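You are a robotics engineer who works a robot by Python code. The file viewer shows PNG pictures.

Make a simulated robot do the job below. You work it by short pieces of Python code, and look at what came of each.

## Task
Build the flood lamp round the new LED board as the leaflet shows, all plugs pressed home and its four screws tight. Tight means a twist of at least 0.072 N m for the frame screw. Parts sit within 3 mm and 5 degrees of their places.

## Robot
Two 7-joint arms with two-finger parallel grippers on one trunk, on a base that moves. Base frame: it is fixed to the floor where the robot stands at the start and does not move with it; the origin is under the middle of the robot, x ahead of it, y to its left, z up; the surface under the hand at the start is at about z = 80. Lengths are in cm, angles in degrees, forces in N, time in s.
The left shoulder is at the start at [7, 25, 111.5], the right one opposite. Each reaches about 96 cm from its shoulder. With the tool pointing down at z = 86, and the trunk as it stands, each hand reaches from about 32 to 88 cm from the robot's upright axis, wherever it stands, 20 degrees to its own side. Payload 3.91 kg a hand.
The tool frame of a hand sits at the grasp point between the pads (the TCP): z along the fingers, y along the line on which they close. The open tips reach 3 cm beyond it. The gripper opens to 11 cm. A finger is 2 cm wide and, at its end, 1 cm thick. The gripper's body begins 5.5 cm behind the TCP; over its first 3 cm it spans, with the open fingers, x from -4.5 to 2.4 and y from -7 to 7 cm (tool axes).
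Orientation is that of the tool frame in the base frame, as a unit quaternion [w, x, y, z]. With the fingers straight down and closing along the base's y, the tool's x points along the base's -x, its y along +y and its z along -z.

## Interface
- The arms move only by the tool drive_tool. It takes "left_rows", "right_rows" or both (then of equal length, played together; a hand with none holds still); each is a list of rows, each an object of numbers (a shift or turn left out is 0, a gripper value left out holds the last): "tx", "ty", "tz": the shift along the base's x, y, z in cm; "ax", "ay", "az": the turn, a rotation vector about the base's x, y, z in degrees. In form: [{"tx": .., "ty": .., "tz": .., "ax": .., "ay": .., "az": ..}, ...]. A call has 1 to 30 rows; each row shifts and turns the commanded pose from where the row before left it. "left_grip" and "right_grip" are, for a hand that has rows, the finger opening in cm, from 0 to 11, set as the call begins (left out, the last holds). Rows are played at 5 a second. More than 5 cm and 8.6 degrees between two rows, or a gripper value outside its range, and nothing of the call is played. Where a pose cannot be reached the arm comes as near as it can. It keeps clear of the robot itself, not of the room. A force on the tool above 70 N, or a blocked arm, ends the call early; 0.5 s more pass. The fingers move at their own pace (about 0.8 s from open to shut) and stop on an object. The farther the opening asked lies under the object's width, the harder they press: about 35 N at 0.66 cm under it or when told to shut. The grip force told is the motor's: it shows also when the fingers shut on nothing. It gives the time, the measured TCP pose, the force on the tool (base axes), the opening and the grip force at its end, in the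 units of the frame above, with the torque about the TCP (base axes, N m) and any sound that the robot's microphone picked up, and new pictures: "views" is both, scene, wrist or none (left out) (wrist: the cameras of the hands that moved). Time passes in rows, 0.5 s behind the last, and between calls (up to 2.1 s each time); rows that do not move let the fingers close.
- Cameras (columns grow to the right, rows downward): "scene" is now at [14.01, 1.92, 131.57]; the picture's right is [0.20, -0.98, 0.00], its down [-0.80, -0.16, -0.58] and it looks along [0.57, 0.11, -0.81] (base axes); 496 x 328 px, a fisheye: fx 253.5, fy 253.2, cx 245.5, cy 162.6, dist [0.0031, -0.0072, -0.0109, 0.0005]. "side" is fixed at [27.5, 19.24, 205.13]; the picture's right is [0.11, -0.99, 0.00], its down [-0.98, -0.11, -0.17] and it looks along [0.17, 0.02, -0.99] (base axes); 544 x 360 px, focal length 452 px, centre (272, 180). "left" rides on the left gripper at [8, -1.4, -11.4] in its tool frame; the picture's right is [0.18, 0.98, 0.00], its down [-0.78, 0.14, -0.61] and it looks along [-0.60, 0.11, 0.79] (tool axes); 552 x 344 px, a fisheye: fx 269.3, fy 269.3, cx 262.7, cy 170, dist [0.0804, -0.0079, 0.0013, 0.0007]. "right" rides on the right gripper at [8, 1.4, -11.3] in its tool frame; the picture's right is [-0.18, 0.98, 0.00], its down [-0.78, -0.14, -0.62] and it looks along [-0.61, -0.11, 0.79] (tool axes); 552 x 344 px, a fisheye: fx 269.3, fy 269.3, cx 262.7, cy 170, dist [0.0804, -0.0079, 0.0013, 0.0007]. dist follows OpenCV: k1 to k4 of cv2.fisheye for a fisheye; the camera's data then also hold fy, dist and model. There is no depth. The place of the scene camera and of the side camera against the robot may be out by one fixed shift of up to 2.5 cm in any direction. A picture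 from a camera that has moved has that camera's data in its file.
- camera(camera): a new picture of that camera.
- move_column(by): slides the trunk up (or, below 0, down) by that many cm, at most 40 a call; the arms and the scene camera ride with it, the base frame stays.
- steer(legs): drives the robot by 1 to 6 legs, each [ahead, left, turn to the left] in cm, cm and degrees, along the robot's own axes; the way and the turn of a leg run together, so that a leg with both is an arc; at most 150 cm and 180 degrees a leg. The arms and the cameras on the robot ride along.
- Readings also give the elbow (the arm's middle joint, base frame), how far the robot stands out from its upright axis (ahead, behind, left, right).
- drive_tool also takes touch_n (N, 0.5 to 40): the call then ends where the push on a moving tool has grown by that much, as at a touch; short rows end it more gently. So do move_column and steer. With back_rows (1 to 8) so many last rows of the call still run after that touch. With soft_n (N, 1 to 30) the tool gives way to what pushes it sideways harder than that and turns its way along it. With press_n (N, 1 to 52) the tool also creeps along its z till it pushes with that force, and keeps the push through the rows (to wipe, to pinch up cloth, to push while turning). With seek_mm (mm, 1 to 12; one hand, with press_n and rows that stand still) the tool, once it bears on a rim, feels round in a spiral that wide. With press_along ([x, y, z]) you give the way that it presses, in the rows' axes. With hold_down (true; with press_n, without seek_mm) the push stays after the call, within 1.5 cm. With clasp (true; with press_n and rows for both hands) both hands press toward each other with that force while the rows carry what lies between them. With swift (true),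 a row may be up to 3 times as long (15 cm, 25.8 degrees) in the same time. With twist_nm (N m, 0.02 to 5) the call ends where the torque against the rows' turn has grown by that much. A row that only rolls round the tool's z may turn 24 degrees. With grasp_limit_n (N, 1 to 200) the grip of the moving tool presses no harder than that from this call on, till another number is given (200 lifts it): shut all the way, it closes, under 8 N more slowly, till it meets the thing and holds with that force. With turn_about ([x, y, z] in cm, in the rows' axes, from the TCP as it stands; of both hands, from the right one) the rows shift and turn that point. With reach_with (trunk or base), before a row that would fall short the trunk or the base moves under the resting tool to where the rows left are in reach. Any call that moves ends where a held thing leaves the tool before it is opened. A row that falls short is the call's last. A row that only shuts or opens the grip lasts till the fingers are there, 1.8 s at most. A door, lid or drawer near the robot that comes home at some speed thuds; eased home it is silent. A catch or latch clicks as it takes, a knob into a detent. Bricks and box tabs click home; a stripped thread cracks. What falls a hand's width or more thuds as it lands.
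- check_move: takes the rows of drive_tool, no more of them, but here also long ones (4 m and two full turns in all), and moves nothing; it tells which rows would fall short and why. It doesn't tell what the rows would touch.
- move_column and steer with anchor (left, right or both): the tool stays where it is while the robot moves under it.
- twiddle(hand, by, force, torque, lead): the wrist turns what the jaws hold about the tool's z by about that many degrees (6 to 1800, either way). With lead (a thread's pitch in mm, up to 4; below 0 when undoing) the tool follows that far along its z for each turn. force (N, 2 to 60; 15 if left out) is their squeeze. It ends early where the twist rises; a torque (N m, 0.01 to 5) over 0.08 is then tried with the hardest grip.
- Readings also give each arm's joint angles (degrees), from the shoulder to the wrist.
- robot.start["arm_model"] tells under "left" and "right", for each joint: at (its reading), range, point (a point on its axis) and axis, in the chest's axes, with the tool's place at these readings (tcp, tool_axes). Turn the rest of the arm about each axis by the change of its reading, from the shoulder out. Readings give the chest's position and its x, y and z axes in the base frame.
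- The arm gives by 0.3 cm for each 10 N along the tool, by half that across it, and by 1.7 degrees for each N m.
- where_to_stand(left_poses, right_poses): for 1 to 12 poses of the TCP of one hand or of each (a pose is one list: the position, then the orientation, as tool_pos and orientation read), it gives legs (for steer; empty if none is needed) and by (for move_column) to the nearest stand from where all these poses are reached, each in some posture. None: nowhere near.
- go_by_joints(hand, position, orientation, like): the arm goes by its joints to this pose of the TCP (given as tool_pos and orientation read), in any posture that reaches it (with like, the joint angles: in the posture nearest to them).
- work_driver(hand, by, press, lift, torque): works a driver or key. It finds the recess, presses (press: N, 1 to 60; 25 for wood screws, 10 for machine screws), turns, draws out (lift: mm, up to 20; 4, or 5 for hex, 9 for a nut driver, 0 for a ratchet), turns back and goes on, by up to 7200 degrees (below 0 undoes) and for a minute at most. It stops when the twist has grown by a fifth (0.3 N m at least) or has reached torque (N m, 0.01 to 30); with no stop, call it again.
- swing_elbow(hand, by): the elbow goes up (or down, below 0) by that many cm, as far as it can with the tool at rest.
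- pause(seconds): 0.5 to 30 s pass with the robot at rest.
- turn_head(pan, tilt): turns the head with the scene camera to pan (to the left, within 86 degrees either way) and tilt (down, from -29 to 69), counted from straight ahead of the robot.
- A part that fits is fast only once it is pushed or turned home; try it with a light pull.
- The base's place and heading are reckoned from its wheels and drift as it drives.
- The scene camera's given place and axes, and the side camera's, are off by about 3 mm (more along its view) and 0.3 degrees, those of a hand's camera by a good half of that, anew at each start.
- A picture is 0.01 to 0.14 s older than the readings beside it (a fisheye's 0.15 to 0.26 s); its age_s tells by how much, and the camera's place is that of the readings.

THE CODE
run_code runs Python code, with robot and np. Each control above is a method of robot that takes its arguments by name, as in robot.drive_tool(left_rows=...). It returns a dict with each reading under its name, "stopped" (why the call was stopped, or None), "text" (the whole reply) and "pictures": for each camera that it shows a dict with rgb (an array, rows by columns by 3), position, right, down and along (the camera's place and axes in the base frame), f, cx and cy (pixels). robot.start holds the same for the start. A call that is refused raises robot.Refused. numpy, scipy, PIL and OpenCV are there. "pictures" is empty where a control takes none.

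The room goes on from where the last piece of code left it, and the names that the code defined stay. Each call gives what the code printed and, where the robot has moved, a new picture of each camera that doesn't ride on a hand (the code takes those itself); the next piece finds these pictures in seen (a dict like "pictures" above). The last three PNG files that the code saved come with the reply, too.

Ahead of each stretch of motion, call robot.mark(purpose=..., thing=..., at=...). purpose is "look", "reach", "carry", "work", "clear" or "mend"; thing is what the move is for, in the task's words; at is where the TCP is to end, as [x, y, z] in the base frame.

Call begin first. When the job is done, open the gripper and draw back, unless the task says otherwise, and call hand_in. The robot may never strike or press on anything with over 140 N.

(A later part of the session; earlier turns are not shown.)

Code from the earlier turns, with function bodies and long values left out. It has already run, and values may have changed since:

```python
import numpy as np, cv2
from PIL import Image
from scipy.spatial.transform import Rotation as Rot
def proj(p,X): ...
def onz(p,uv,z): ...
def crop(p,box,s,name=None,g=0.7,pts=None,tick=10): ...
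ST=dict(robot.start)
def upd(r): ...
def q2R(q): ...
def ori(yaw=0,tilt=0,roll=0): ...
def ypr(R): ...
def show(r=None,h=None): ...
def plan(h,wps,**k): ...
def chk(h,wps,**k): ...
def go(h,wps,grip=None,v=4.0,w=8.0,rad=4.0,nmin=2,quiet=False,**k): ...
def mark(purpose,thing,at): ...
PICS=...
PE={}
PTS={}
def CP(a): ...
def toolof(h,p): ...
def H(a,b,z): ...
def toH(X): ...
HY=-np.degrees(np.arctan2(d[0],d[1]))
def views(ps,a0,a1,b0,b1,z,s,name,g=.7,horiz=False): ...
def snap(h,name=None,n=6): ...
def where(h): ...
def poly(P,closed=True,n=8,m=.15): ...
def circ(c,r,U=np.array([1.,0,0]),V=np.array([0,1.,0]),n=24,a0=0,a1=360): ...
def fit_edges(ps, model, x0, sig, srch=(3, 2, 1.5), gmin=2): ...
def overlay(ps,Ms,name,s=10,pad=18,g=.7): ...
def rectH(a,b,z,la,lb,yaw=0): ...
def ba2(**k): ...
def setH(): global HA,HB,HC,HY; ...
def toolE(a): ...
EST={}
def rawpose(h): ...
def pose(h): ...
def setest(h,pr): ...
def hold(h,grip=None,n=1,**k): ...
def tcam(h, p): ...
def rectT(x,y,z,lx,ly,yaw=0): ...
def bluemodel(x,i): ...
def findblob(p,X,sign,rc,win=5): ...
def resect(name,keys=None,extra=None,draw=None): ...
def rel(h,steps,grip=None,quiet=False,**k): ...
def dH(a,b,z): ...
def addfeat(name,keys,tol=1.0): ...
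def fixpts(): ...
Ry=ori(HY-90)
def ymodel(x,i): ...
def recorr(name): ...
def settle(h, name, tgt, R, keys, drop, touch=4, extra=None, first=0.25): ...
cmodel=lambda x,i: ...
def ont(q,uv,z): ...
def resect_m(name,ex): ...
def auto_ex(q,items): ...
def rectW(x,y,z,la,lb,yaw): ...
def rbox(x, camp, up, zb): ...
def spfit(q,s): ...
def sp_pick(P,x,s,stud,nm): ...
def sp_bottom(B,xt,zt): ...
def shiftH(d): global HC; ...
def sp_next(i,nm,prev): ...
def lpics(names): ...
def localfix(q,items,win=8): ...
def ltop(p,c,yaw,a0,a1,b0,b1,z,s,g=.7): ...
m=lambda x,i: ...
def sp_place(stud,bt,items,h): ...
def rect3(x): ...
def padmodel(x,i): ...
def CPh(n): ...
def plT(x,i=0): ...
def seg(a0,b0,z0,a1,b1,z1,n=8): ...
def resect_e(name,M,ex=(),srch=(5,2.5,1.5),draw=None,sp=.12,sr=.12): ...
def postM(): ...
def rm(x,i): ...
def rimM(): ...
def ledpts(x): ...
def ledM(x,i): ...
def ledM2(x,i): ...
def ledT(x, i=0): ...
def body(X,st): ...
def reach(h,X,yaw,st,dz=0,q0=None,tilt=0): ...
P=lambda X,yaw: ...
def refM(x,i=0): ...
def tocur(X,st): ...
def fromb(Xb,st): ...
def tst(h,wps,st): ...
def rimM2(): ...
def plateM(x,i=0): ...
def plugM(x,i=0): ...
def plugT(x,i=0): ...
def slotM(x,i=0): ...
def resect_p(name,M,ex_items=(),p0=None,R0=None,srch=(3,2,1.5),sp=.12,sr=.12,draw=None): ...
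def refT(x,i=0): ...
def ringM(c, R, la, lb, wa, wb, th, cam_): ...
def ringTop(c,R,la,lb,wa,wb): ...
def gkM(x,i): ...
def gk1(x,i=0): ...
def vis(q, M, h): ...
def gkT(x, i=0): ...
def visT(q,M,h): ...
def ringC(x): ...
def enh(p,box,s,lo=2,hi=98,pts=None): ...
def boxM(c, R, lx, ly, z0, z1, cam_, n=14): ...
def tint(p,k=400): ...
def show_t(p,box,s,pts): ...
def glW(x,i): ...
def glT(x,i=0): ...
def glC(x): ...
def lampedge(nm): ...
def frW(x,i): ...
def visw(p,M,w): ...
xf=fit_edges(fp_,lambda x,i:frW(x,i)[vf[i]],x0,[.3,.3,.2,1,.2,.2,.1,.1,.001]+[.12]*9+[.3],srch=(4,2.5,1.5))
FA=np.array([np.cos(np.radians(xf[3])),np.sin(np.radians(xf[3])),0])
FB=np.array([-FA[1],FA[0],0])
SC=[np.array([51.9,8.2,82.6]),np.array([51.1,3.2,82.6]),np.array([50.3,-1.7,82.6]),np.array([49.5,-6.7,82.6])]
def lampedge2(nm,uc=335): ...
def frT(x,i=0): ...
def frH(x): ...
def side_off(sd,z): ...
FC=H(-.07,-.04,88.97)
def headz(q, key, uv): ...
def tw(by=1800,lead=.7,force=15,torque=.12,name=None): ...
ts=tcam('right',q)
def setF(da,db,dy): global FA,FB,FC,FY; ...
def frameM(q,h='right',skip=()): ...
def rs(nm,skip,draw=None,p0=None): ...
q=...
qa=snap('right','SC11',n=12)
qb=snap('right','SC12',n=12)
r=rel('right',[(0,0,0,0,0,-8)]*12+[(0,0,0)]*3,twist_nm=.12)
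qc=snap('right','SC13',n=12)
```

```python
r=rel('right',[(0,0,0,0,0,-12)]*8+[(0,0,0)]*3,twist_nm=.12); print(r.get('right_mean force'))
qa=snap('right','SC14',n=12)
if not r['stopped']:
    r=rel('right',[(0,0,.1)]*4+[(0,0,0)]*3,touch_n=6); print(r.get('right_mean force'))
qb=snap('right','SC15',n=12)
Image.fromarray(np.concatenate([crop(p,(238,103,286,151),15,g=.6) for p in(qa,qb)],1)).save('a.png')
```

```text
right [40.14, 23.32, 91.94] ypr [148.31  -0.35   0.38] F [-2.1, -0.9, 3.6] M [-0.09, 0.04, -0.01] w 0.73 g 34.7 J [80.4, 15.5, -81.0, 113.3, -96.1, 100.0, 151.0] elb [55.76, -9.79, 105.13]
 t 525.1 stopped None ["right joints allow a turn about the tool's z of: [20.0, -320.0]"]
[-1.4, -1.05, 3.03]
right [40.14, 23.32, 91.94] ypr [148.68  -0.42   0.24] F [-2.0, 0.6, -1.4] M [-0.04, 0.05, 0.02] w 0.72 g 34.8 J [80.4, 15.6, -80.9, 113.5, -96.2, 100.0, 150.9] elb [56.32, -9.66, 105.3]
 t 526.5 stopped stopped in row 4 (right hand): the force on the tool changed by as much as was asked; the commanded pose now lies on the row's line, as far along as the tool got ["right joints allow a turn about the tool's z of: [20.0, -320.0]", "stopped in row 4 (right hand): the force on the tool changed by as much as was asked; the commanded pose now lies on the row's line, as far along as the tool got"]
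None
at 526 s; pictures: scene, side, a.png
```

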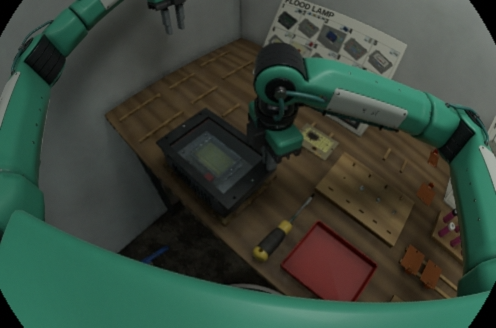

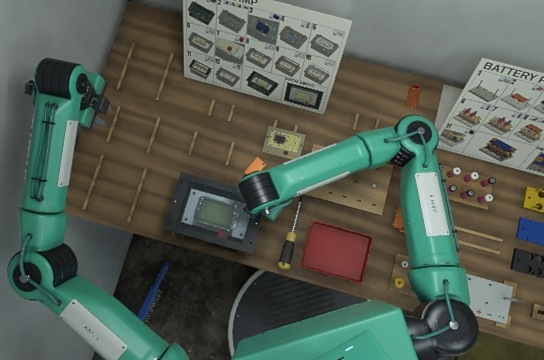

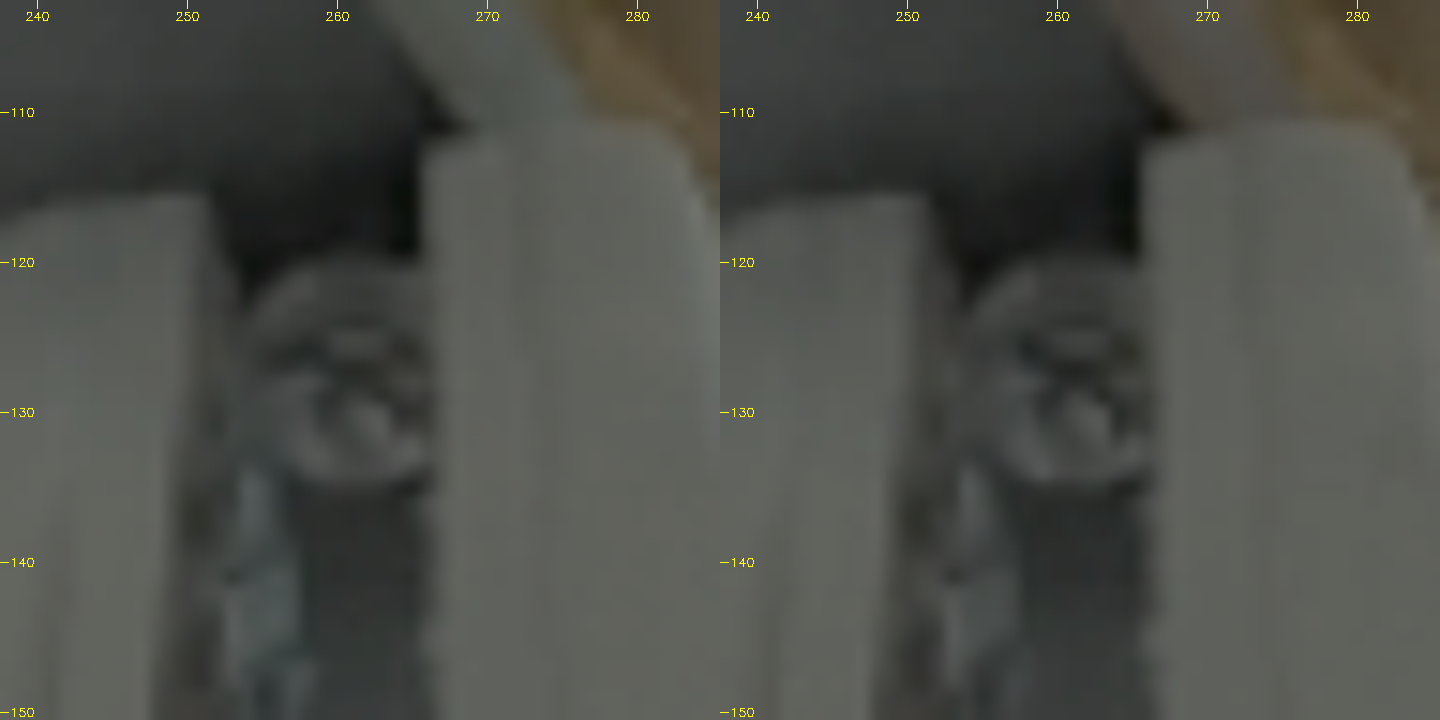

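```python
import inspect
show(h='right')
print(ST['text'])
q=snap('right','c0',n=8)
from PIL import Image
Image.fromarray(q['rgb'].astype(np.uint8)).resize((1104,688),Image.LANCZOS).save('a.png')
Image.fromarray(q['rgb'].astype(np.uint8)[90:180,200:330]).resize((1040,720),Image.LANCZOS).save('b.png')
```

```text
right [40.14, 23.32, 91.94] ypr [148.68  -0.42   0.24] F [-2.0, 0.6, -1.4] M [-0.04, 0.05, 0.02] w 0.72 g 34.8 J [80.4, 15.6, -80.9, 113.5, -96.2, 100.0, 150.9] elb [56.32, -9.66, 105.3]
 t 526.5 stopped stopped in row 4 (right hand): the force on the tool changed by as much as was asked; the commanded pose now lies on the row's line, as far along as the tool got ["right joints allow a turn about the tool's z of: [20.0, -320.0]", "stopped in row 4 (right hand): the force on the tool changed by as much as was asked; the commanded pose now lies on the row's line, as far along as the tool got"]
clock: 526.5
left_tool_pos: [55.03, 62.07, 105.61]
left_orientation: [-0.001, 0.76, 0.65, 0.001]
left_wrist_force: [0.0, -0.7, 0.3]
left_moment: [0.0, -0.01, -0.02]
left_grip_width: 2.87
left_grasp_force: 0.0
left_joint angles: [94.6, 37.0, -76.2, 65.6, 86.1, -106.4, -93.5]
left_elbow: [19.01, 62.98, 114.51]
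right_tool_pos: [40.14, 23.32, 91.94]
right_orientation: [0.003, 0.963, -0.27, 0.003]
right_wrist_force: [-2.0, 0.6, -1.4]
right_moment: [-0.04, 0.05, 0.02]
right_grip_width: 0.72
right_grasp_force: 34.8
right_joint angles: [80.4, 15.6, -80.9, 113.5, -96.2, 100.0, 150.9]
right_elbow: [56.32, -9.66, 105.3]
right joints allow a turn about the tool's z of: [20.0, -320.0]
trunk travel left (down, up): [-54.9, 39.1]
robot x, y, heading: [0.66, 3.81, 22.9]
stands out: [78.7, 29.0, 55.5, 40.2]
chest position: [1.23, 4.11, 111.48]
chest axes: [[0.9211, 0.3894, -0.0045], [-0.3894, 0.9211, -0.0011], [0.0037, 0.0028, 1.0]]
head pan, tilt: [11.3, 54.1]
stopped in row 4 (right hand): the force on the tool changed by as much as was asked; the commanded pose now lies on the row's line, as far along as the tool got
at 526 s; pictures: a.png, b.png
```

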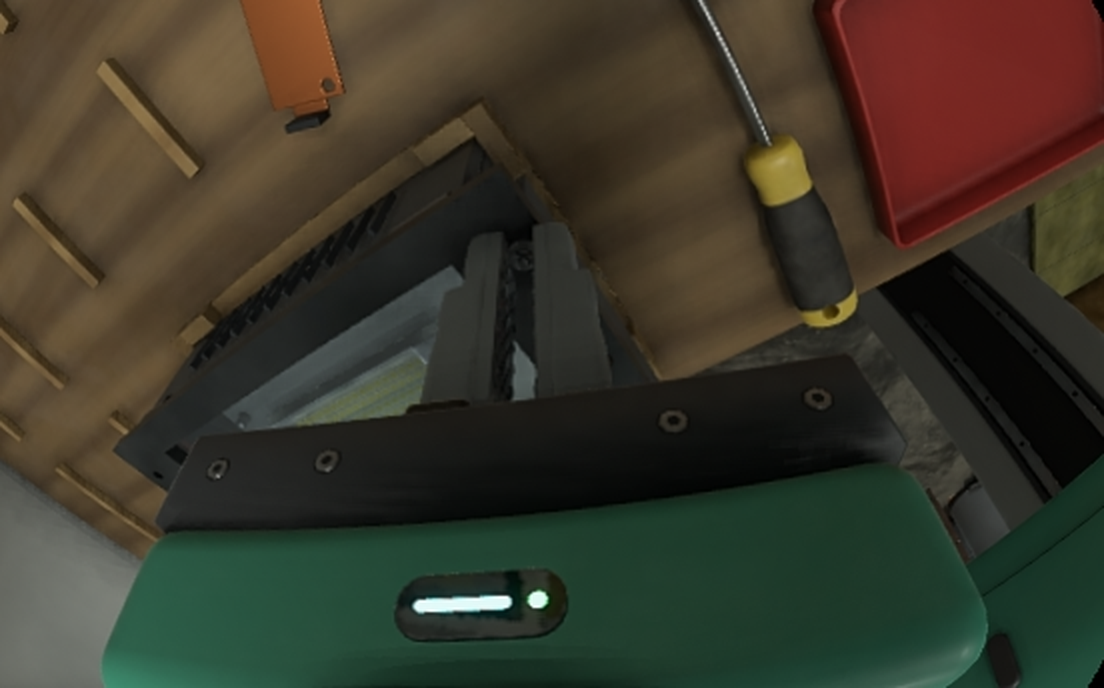

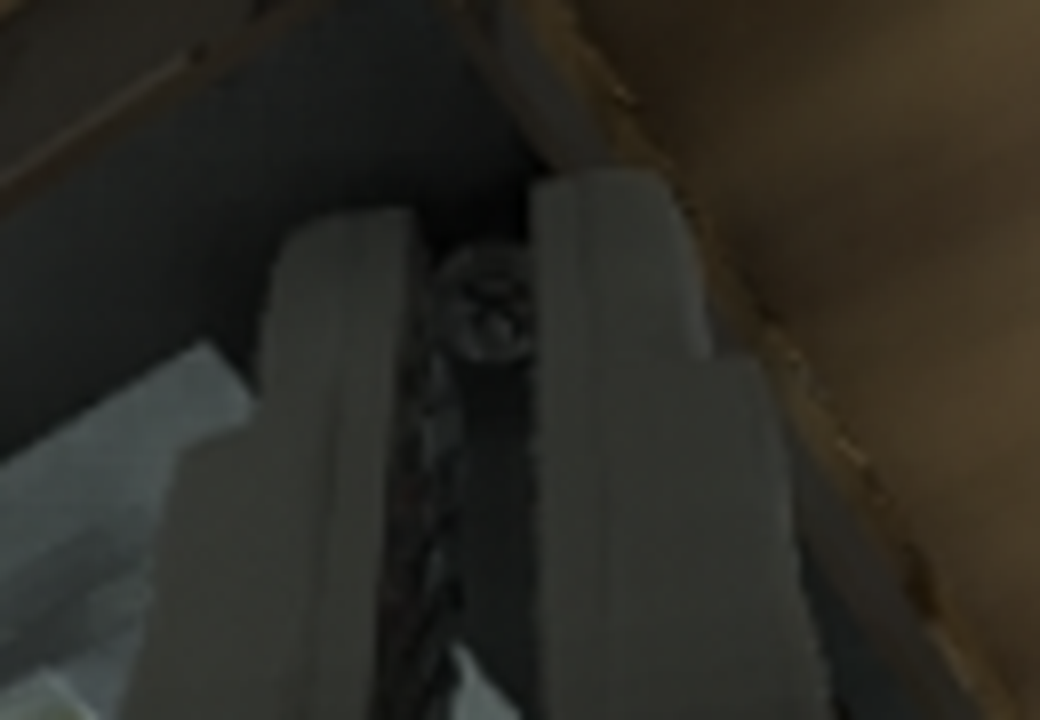

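```python
mark('work','frame screw (right far corner)',[40.14,23.32,91.97])
def rollback(deg,dz=0.0,grip=1.6):
    n=int(np.ceil(deg/24)); 
    return rel('right',[(0,0,0)]+[(0,0,dz/n,0,0,deg/n)]*n,grip=grip)
r=rollback(288,dz=0.0)
q=snap('right','c1',n=4); q=snap('right','c1',n=6)
i1=crop(q,(225,100,300,160),8,g=.5)
r=hold('right',0,n=1)
q=snap('right','c2',n=4); q=snap('right','c2',n=6)
i2=crop(q,(225,100,300,160),8,g=.5)
Image.fromarray(np.hstack([i1,i2])).save('a.png')
```

```text
right [40.16, 23.36, 92.06] ypr [77.09 -0.46 -0.22] F [-0.1, 0.6, 0.3] M [-0.03, 0.01, 0.0] w 1.64 g 0.1 J [86.3, 16.1, -86.6, 113.2, -92.3, 94.0, -137.3] elb [56.43, -9.67, 108.98]
 t 529.8 stopped None ["right joints allow a turn about the tool's z of: [310.0, -30.0]"]
right [40.19, 23.35, 92.02] ypr [ 7.676e+01 -6.400e-01 -7.000e-02] F [0.2, -0.7, 1.0] M [0.0, -0.02, 0.0] w 0.74 g 35.2 J [86.2, 16.1, -86.6, 113.1, -92.3, 94.0, -136.9] elb [56.43, -9.67, 108.98]
 t 530.4 stopped None ["right joints allow a turn about the tool's z of: [310.0, -30.0]"]
at 530 s; pictures: scene, side, a.png
```

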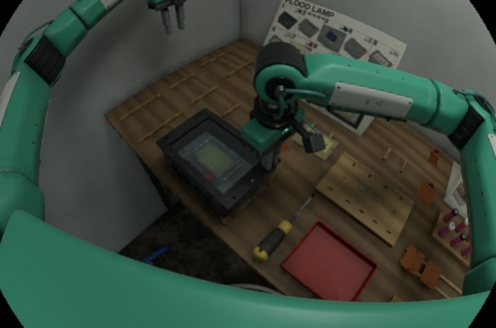

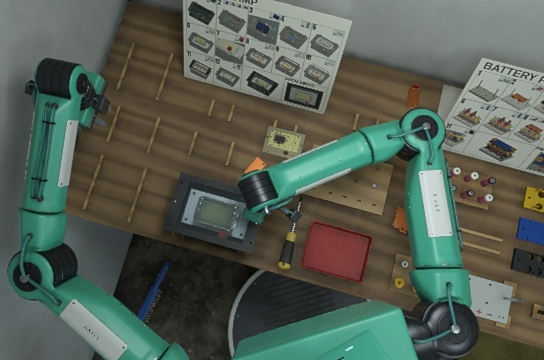

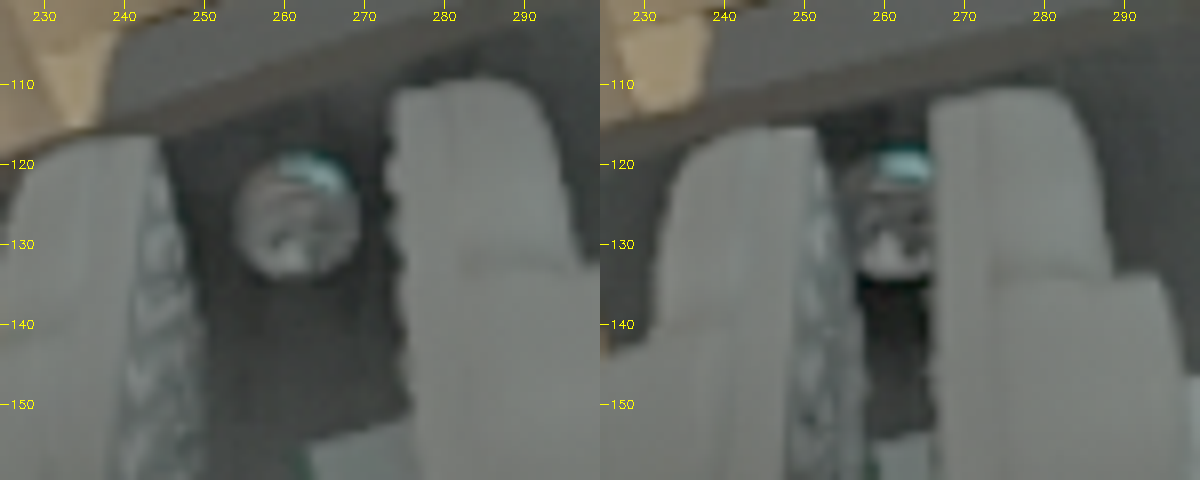

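```python
def stroke(deg,step=12,twist=.11,dz=0.0,tail=0):
    n=int(round(deg/step))
    return rel('right',[(0,0,dz/n,0,0,-step)]*n+[(0,0,0)]*tail,twist_nm=twist)
r=stroke(288,12,.11,dz=-0.04)
q=snap('right','c3',n=4); q=snap('right','c3',n=6)
i3=crop(q,(225,100,300,160),8,g=.5)
Image.fromarray(np.hstack([i2,i3])).save('a.png')
```

```text
right [40.21, 23.33, 92.01] ypr [56.1  -0.88 -0.18] F [-1.1, 0.3, 0.1] M [0.05, 0.08, 0.05] w 0.75 g 34.9 J [85.9, 16.1, -86.3, 112.9, -92.2, 94.4, -116.5] elb [56.48, -9.75, 108.95]
 t 531.4 stopped stopped in row 4 (right hand): the torque grew by the amount asked; the commanded pose is now the measured one ["right joints allow a turn about the tool's z of: [290.0, -50.0]", 'stopped in row 4 (right hand): the torque grew by the amount asked; the commanded pose is now the measured one']
at 531 s; pictures: scene, side, a.png
```

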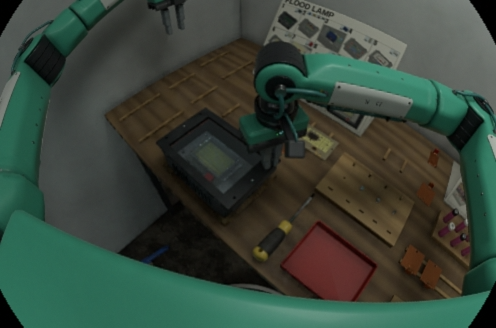

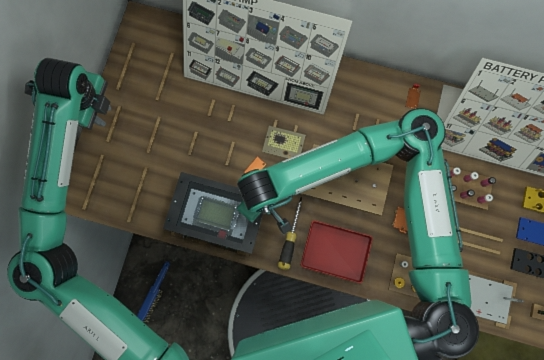

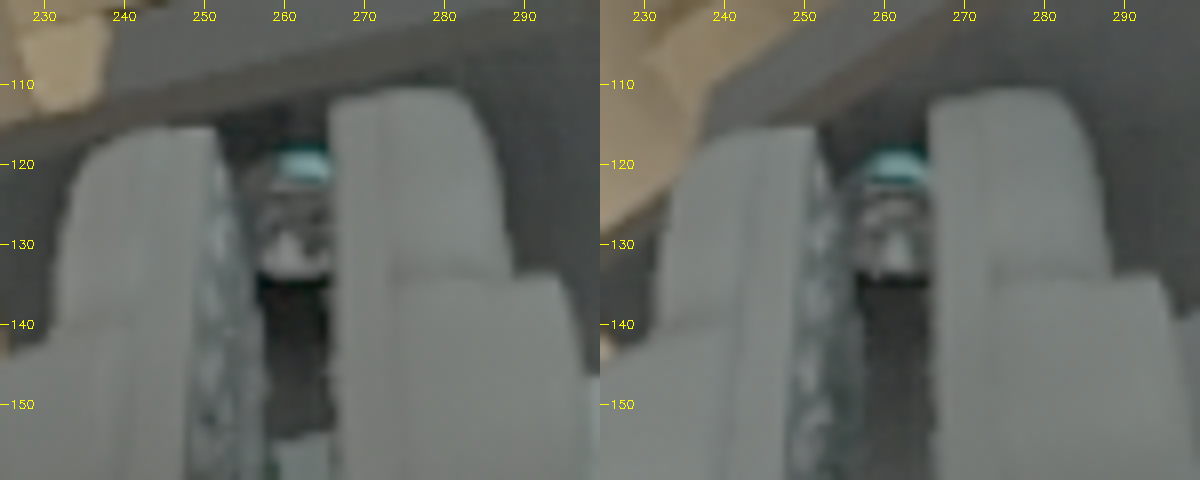

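```python
r=rel('right',[(0,0,0,0,0,-2)]*6,twist_nm=.09)
print(r['right_moment'])
q=snap('right','c4',n=4); q=snap('right','c4',n=6)
i4=crop(q,(225,100,300,160),8,g=.5)
Image.fromarray(np.hstack([i3,i4])).save('a.png')
```

```text
right [40.26, 23.32, 92.08] ypr [54.77 -1.13 -0.19] F [-1.4, 0.7, -0.5] M [0.05, 0.07, 0.02] w 0.75 g 35.0 J [85.9, 16.1, -86.3, 112.8, -92.0, 94.5, -115.4] elb [56.48, -9.75, 108.95]
 t 532.2 stopped stopped in row 3 (right hand): the torque grew by the amount asked; the commanded pose is now the measured one ["right joints allow a turn about the tool's z of: [290.0, -50.0]", 'stopped in row 3 (right hand): the torque grew by the amount asked; the commanded pose is now the measured one']
[0.05, 0.07, 0.02]
at 532 s; pictures: scene, side, a.png
```

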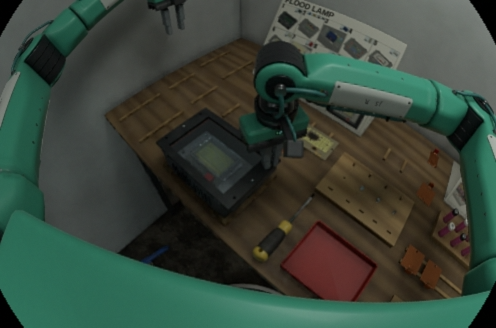

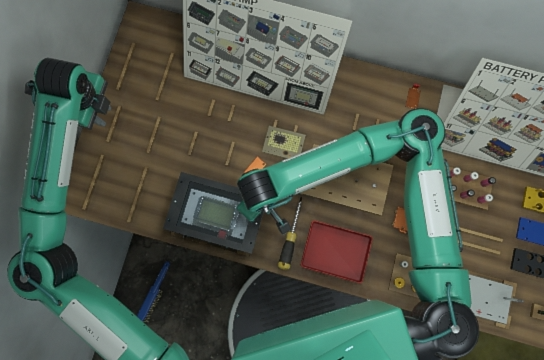

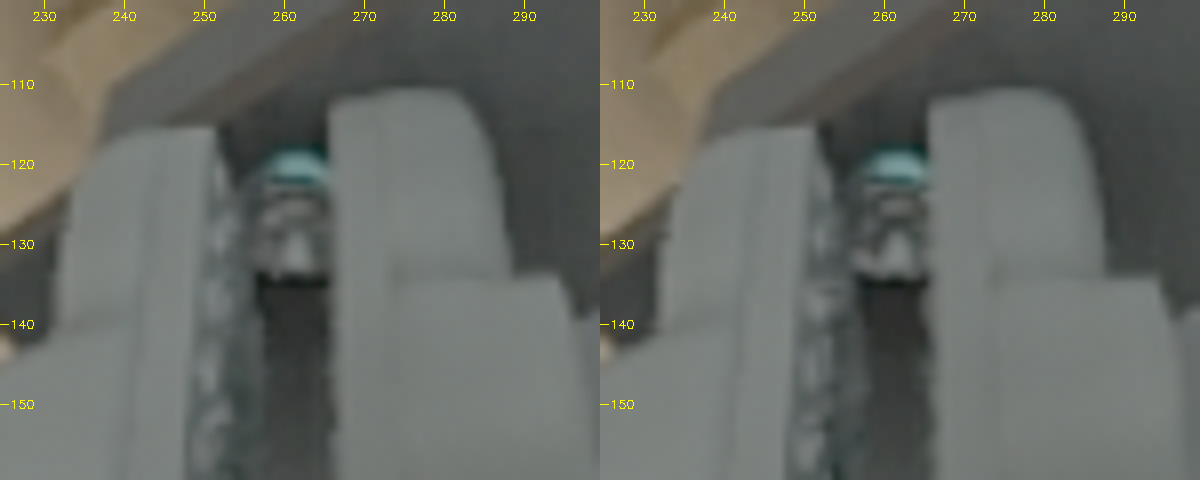

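```python
def topview(q,c,z,half=.6,n=240):
    g=np.linspace(-half,half,n); X,Y=np.meshgrid(g,g)
    P=np.stack([c[0]-Y,c[1]-X,np.full_like(X,z)],-1).reshape(-1,3)
    uv=proj(q,P).reshape(n,n,2).astype(np.float32)
    im=cv2.remap(q['rgb'].astype(np.float32),uv[...,0],uv[...,1],cv2.INTER_CUBIC)
    g_=im.mean(2); lo,hi=np.percentile(g_[60:180,60:180],[1,97]); 
    return np.clip((im-lo)/(hi-lo)*230+10,0,255).astype(np.uint8)
ims=[]
for nm,uv in(('c0',(261.5,128.3)),('c1',(261.6,127.5)),('c2',(261.5,127.5)),('c3',(261.5,127.5)),('c4',(261.5,127.5))):
    q=CP(nm); c=onz(q,np.array(uv),89.3); print(nm,c.round(2),headz(q,'fRF',uv))
    ims.append(topview(q,c,89.3))
Image.fromarray(np.hstack(ims)).save('a.png')
print(PTS['fRF'])
```

```text
c0 [40.23 23.21 89.3 ] (np.float64(89.19400389266417), array([-0.100856  , -0.11169286]))
c1 [40.19 23.33 89.3 ] (np.float64(89.17503565743084), array([-0.07563626,  0.03410789]))
c2 [40.21 23.31 89.3 ] (np.float64(89.16145742326283), array([-0.04974636,  0.02275428]))
c3 [40.22 23.29 89.3 ] (np.float64(89.1204009233385), array([-0.00149306,  0.00150896]))
c4 [40.17 23.26 89.3 ] (np.float64(89.00868254258198), array([-0.00682074,  0.00723648]))
[40.29228363 23.35541208 88.97      ]
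at 532 s; pictures: a.png
```

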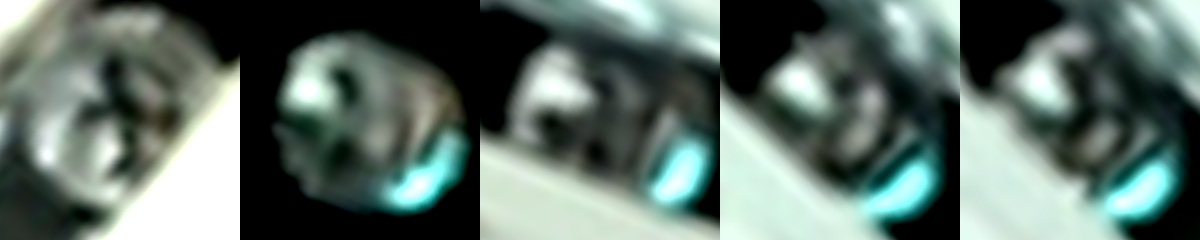

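```python
r=rel('right',[(0,0,0,0,0,-1.0)]*2+[(0,0,0)]*2)
print([l for l in r['text'].split('\n') if 'right_m' in l or 'heard' in l])
```

```text
right [40.26, 23.3, 92.08] ypr [53.13 -0.72 -0.15] F [-1.7, 0.7, -0.1] M [0.04, 0.11, 0.08] w 0.73 g 35.1 J [85.8, 16.2, -86.2, 113.0, -92.2, 94.4, -113.6] elb [56.33, -10.06, 108.62]
 t 533.0 stopped None ["right joints allow a turn about the tool's z of: [290.0, -50.0]"]
['right_mean force: [-0.64, 0.86, -0.09]', 'right_moment: [0.04, 0.11, 0.08]']
at 533 s; pictures: scene, side
```

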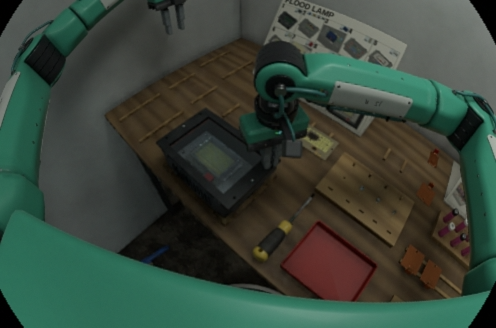

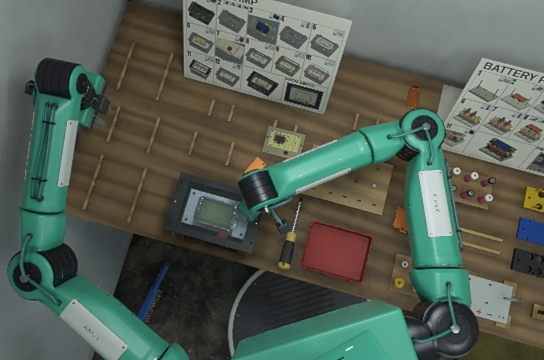

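```python
r=tw(by=90,lead=.7,force=30,torque=.12)
q=snap('right','c5',n=4); q=snap('right','c5',n=8)
crop(q,(225,100,300,160),10,name='a.png',g=.5)
```

```text
clock: 541.1 | right_tool_pos: [40.38, 23.15, 91.95] | right_wrist_force: [-0.7, 0.7, -0.5] | right_mean force: [-0.23, -0.05, 0.26] | right_moment: [-0.01, 0.01, 0.01] | right_grip_width: 1.47 | right_grasp_force: 0.1 | right_joint angles: [82.8, 16.0, -83.8, 112.8, -94.0, 97.2, -24.0] | right_elbow: [56.04, -9.91, 107.01] | fingers rolled: 90.0 | strokes: 2 | stopped: None [-36.83   0.14  -1.16]
at 541 s; pictures: scene, side, a.png
```

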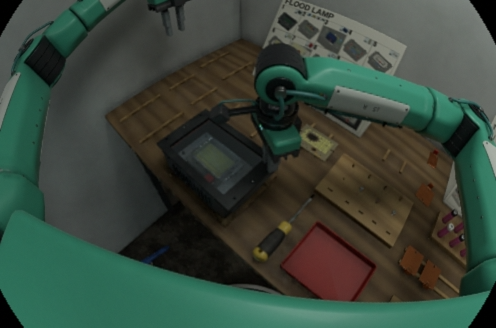

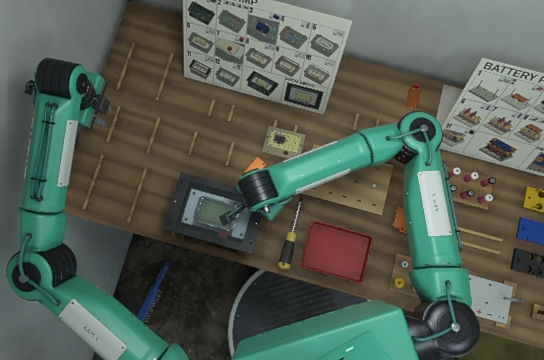

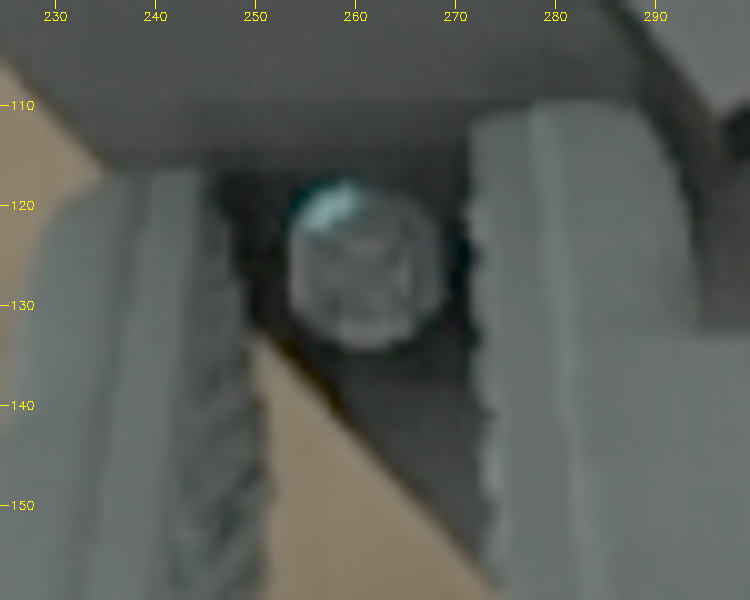

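```python
print(side_off(snap('side',n=16),88.97))
r=hold('right',0,n=1)
r=rel('right',[(0,0,0,0,0,-3)]*5,twist_nm=.14)
print([l for l in r['text'].split('\n') if 'right_m' in l or 'heard' in l])
q=snap('right','c6',n=4); q=snap('right','c6',n=8)
a=crop(CP('c5'),(235,105,290,150),10,g=.5); b=crop(q,(235,105,290,150),10,g=.5)
Image.fromarray(np.hstack([a,b])).save('a.png')
```

```text
{'holeLN': array([ 0.02, -0.05]), 'holeRN': array([0.16, 0.03]), 'holeLF': array([0.1 , 0.02])}
right [40.36, 23.16, 91.94] ypr [-36.83   0.29  -1.23] F [0.8, -1.8, 1.8] M [-0.05, -0.06, 0.02] w 0.76 g 35.4 J [82.8, 15.9, -83.9, 112.7, -94.0, 97.2, -24.0] elb [56.04, -9.91, 107.01]
 t 541.7 stopped None ["right joints allow a turn about the tool's z of: [200.0, -140.0]"]
right [40.33, 23.14, 91.93] ypr [-52.2    0.35  -0.98] F [-0.2, -0.6, -0.2] M [0.05, -0.06, 0.02] w 0.72 g 34.9 J [82.4, 16.0, -83.4, 112.9, -94.3, 97.4, -8.6] elb [56.04, -9.88, 107.05]
 t 543.5 stopped None ["right joints allow a turn about the tool's z of: [180.0, -160.0]"]
['right_moment: [0.05, -0.06, 0.02]']
at 543 s; pictures: scene, side, a.png
```

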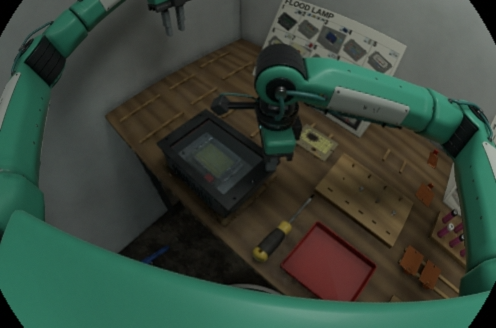

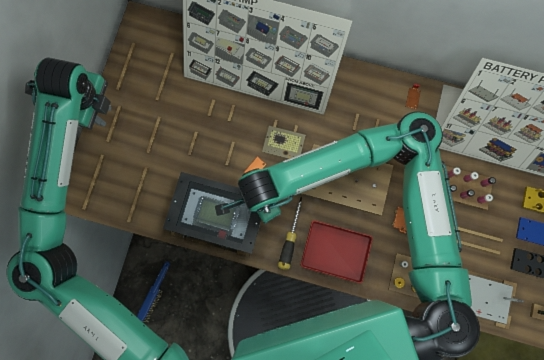

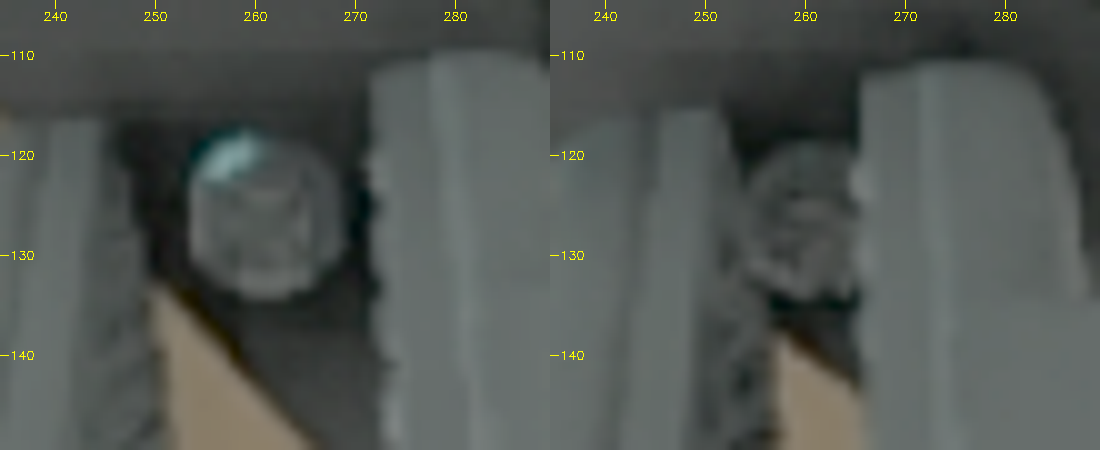

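```python
r=rel('right',[(0,0,0,0,0,-3)]*10,twist_nm=.09)
print([l for l in r['text'].split('\n') if 'right_m' in l or 'heard' in l])
q=snap('right','c7',n=4); q=snap('right','c7',n=12)
def st(q,box=(245,112,280,142),s=14):
    im=q['rgb'].astype(np.float32)[box[1]:box[3],box[0]:box[2]]
    g=im[8:22,10:20].mean(2); lo,hi=g.min()-3,g.max()+3
    im=np.clip((im-lo)/(hi-lo)*255,0,255).astype(np.uint8)
    return np.array(Image.fromarray(im).resize((im.shape[1]*s,im.shape[0]*s),Image.BICUBIC))
Image.fromarray(np.hstack([st(CP(n),s=11) for n in('c5','c6','c7')])).save('a.png')
```

```text
right [40.21, 23.24, 92.04] ypr [-81.81   0.4   -1.17] F [1.3, -1.9, 0.0] M [-0.06, 0.01, 0.01] w 0.73 g 34.9 J [81.5, 16.2, -82.5, 113.0, -94.6, 97.8, 20.7] elb [56.2, -10.18, 106.19]
 t 546.5 stopped None ["right joints allow a turn about the tool's z of: [150.0, -190.0]"]
['right_moment: [-0.06, 0.01, 0.01]']
at 547 s; pictures: scene, side, a.png
```

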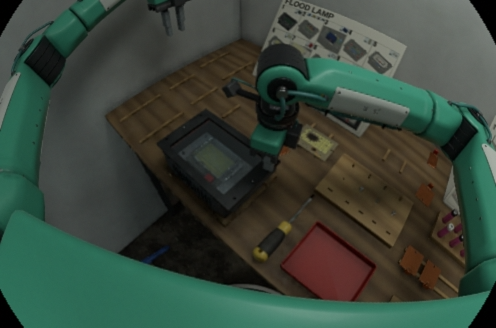

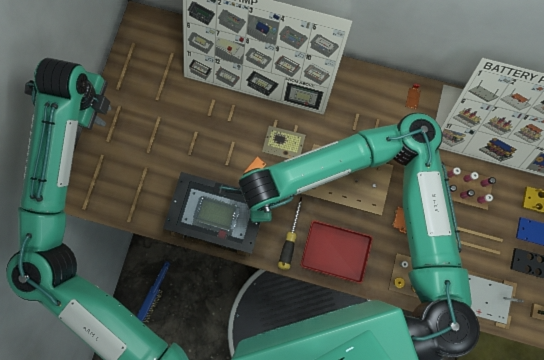

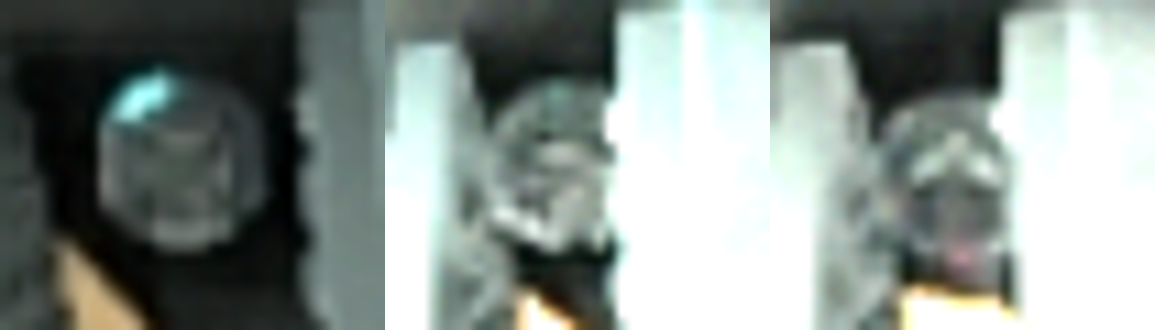

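```python
print(ST.get('heard'))
r=rel('right',[(0,0,0,0,0,-2)]*5,twist_nm=.075)
print([l for l in r['text'].split('\n') if 'right_m' in l or 'heard' in l])
```

```text
snap
right [40.22, 23.26, 92.04] ypr [-91.94   0.18  -1.29] F [-1.0, 0.0, -0.7] M [0.02, 0.0, 0.09] w 0.75 g 34.7 J [81.1, 16.3, -82.1, 113.1, -94.9, 97.8, 30.9] elb [56.21, -10.38, 106.17]
 t 547.8 stopped None ["right joints allow a turn about the tool's z of: [140.0, -200.0]"]
['right_moment: [0.02, 0.0, 0.09]']
at 548 s; pictures: scene, side
```

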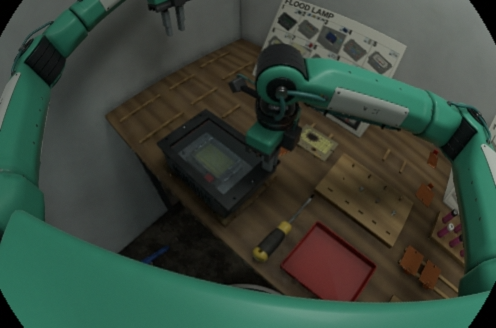

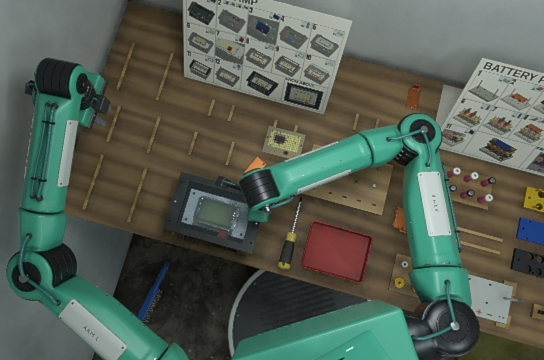

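```python
EST.pop('right',None)
p,R=pose('right'); print(p,SC)
mark('clear','frame screw (right far corner)',p+[0,0,3])
r=hold('right',2.2,n=1)
tgt=np.r_[SC[1][:2],87.9]
mark('reach','second frame screw on the tray',np.r_[SC[1][:2],85.25])
mid=np.r_[p[:2]+(tgt[:2]-p[:2])*.55,94.5]
r=go('right',[(p+[0,0,3.2],Ry),(mid,Ry),(tgt+[0,0,2.0],Ry),(tgt,Ry)],v=3.5,rad=2.0)
q=snap('right','d0',n=4); q=snap('right','d0',n=8)
uv=proj(q,np.r_[SC[1][:2],82.66]); print(uv)
crop(q,(int(uv[0])-35,int(uv[1])-30,int(uv[0])+35,int(uv[1])+30),12,name='a.png',g=.6,pts=[uv])
```

```text
[40.26909858 23.30236762 92.04384109] [array([51.9,  8.2, 82.6]), array([51.1,  3.2, 82.6]), array([50.3, -1.7, 82.6]), array([49.5, -6.7, 82.6])]
right [40.26, 23.23, 92.06] ypr [-92.1    0.27  -1.21] F [-0.3, -0.3, -0.8] M [0.02, 0.02, 0.01] w 2.16 g 0.0 J [81.2, 16.3, -82.1, 113.0, -94.8, 97.9, 30.9] elb [56.21, -10.38, 106.17]
 t 548.3 stopped None ["right joints allow a turn about the tool's z of: [140.0, -200.0]"]
right [50.99, 3.09, 87.69] ypr [-9.908e+01 -3.000e-02  3.200e-01] F [0.3, -0.2, 0.0] M [0.01, -0.01, -0.01] w 2.16 g 0.0 J [77.6, 51.3, -84.6, 125.0, -99.2, 91.0, 15.1] elb [52.61, -33.77, 106.57]
 t 550.7 stopped None ["right joints allow a turn about the tool's z of: [160.0, -180.0]"]
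[262.80758284 112.11837551]
at 551 s; pictures: scene, side, a.png
```

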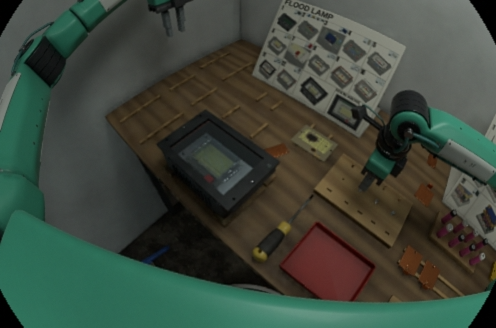

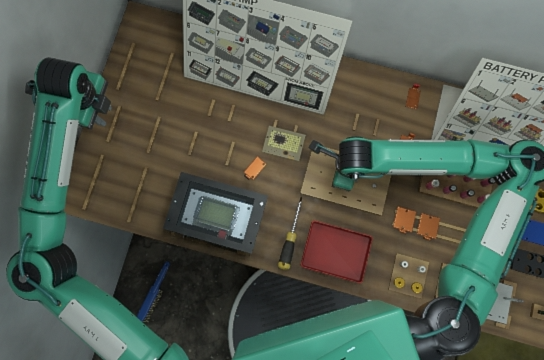

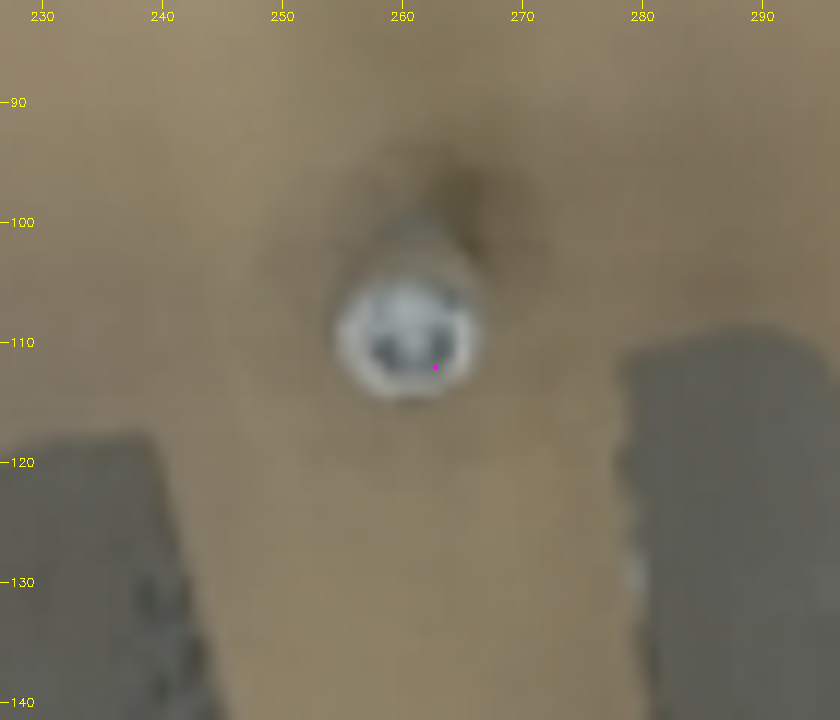

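```python
q=CP('d0'); c=onz(q,np.array([260.6,109.6]),82.66); print(c)
tgt=np.r_[c[:2],85.25]+dH(.07,0,0)
r=go('right',[(tgt,Ry)],v=1.0)
q=snap('right','d1',n=4); q=snap('right','d1',n=8)
crop(q,(225,100,300,160),10,name='a.png',g=.6,pts=[(261.4,131)])
where('right')
```

```text
[51.02178437  3.42473514 82.66      ]
right [51.05, 3.5, 85.2] ypr [-9.908e+01 -3.000e-02  3.200e-01] F [-0.1, -0.5, -0.4] M [-0.02, 0.0, -0.01] w 2.16 g 0.1 J [75.4, 50.7, -85.9, 124.1, -102.2, 89.2, 15.1] elb [52.53, -33.45, 105.37]
 t 552.0 stopped None ["right joints allow a turn about the tool's z of: [160.0, -180.0]"]
right true [51.07  3.47 85.32] H [ 19.17 -28.76  85.32] ypr [-9.898e+01  1.000e-02  3.100e-01]
at 552 s; pictures: scene, side, a.png
```

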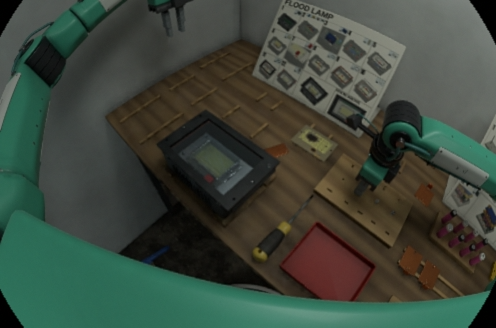

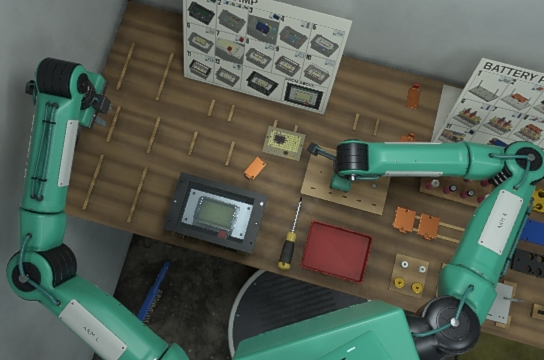

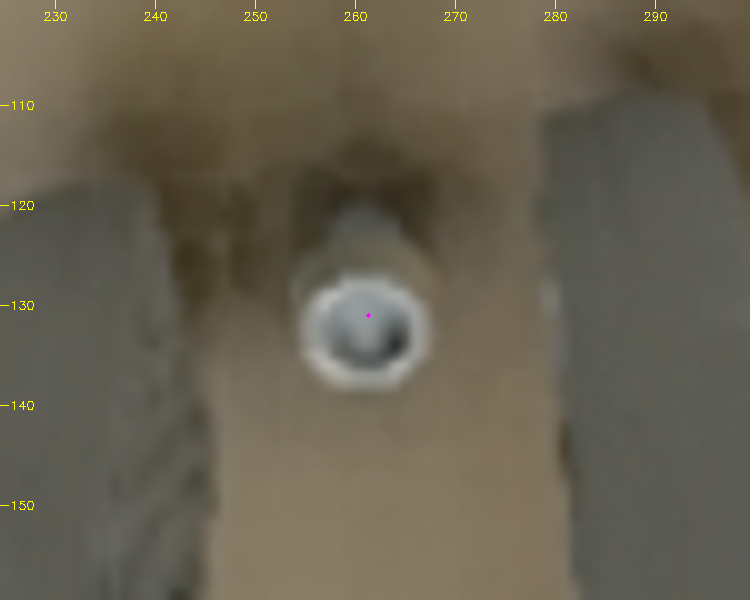

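```python
r=hold('right',0.3,n=2)
q=snap('right','d2',n=4); q=snap('right','d2',n=6)
a=crop(q,(235,105,290,150),10,g=.6,pts=[(261.4,131)])
assert .7<r['right_grip_width']<.85
p,R=pose('right')
hole=PTS['fLN']; print(hole)
tgt=np.r_[hole[:2],94.3]
mark('carry','second frame screw to the near left hole',np.r_[hole[:2],92.6])
d=tgt-p; d[2]=0; u=d/np.linalg.norm(d)
wps=[(p+[0,0,3.0],Ry),(p+u*10+[0,0,97.0-p[2]],Ry),(tgt-u*5+[0,0,2.7],Ry),(tgt,Ry)]
print(chk('right',wps) if 'chk' in globals() else '')
```

```text
right [51.14, 3.48, 85.33] ypr [-98.92   0.15   0.17] F [0.2, 1.3, -0.9] M [-0.03, 0.01, -0.01] w 0.8 g 25.5 J [75.4, 50.6, -85.8, 123.9, -102.0, 89.3, 14.9] elb [52.91, -33.87, 105.47]
 t 552.7 stopped None ["right joints allow a turn about the tool's z of: [160.0, -180.0]"]
[33.25761362 46.42424426 88.97      ]
15 every row is in reach
{'stopped': None, 'text': 'every row is in reach', 'every row is in reach': '', 'pictures': {}}
at 553 s; pictures: scene, side
```

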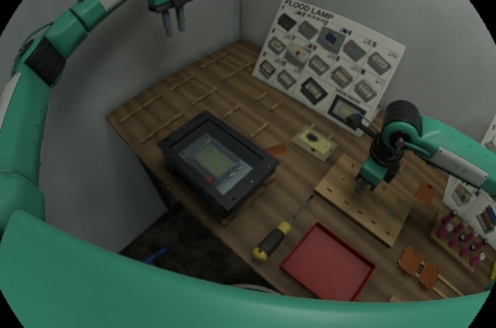

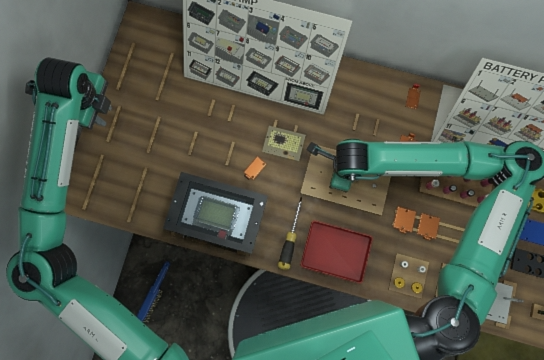

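```python
Image.fromarray(a).save('a.png')
R2=ori(-9)
wps=[(p+[0,0,3.0],Ry),(p+u*10+[0,0,97.0-p[2]],ori(-80)),(tgt-u*5+[0,0,2.7],ori(-15)),(tgt,R2)]
rows=plan('right',wps,v=4.0,w=8.0,rad=2.0,nmin=2); print(len(rows))
print(robot.check_move(right_rows=rows+[dict(tz=-2.2),dict(az=-170),dict(az=150),dict(az=140)])['text'])
```

```text
16
right hand would fall short: row 20 (row 20: joint 7 at its end (1 is at the shoulder); short by 0.0 cm and 5.0 degrees; another posture of the arm reaches the last pose; with reach_with the robot looks for a place from which the rows are in reach)
at 553 s; pictures: scene, side, a.png
```

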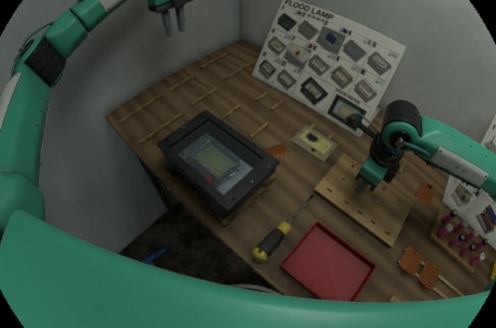

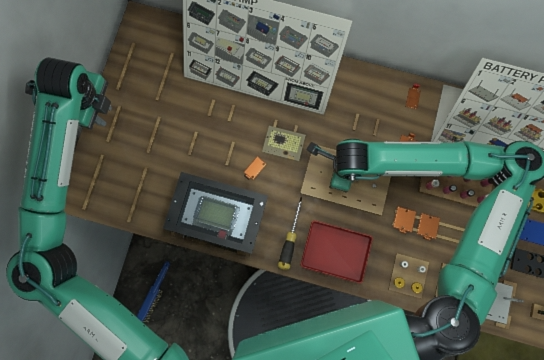

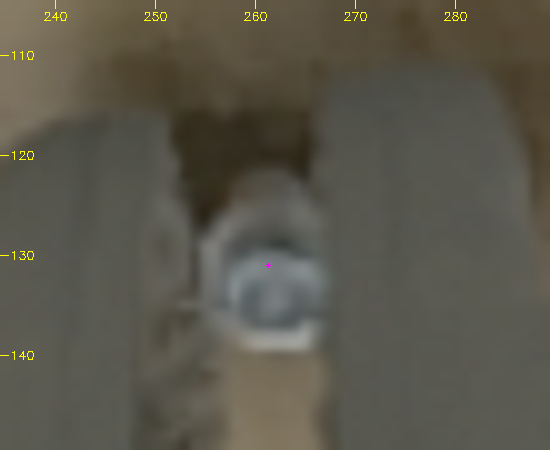

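```python
r=go('right',[(p+[0,0,3.0],Ry)],v=1.2)
q=snap('right','d3',n=4); q=snap('right','d3',n=10)
print([k for k in PICS if PICS[k][1]=='right'][-40:])
crop(q,(240,108,285,148),18,name='a.png',g=.7,pts=[(261.4,131)])
```

```text
right [51.18, 3.45, 88.43] ypr [-9.924e+01 -9.000e-02  7.000e-02] F [0.6, 0.7, -1.3] M [-0.01, 0.0, -0.06] w 0.8 g 25.8 J [79.5, 51.1, -84.9, 124.8, -97.4, 91.0, 15.5] elb [52.64, -33.76, 106.87]
 t 554.1 stopped None ["right joints allow a turn about the tool's z of: [160.0, -180.0]"]
['RD9', 'G1', 'G2', 'G3', 'G4', 'G5', 'G6', 'G7', 'G8', 'G9', 'G10', 'G11', 'G12', 'SC1', 'SC2', 'SC3', 'SC4', 'SC5', 'SC6', 'SC7', 'SC8', 'SC9', 'SC10', 'SC11', 'SC12', 'SC13', 'SC14', 'SC15', 'c0', 'c1', 'c2', 'c3', 'c4', 'c5', 'c6', 'c7', 'd0', 'd1', 'd2', 'd3']
at 554 s; pictures: scene, side, a.png
```

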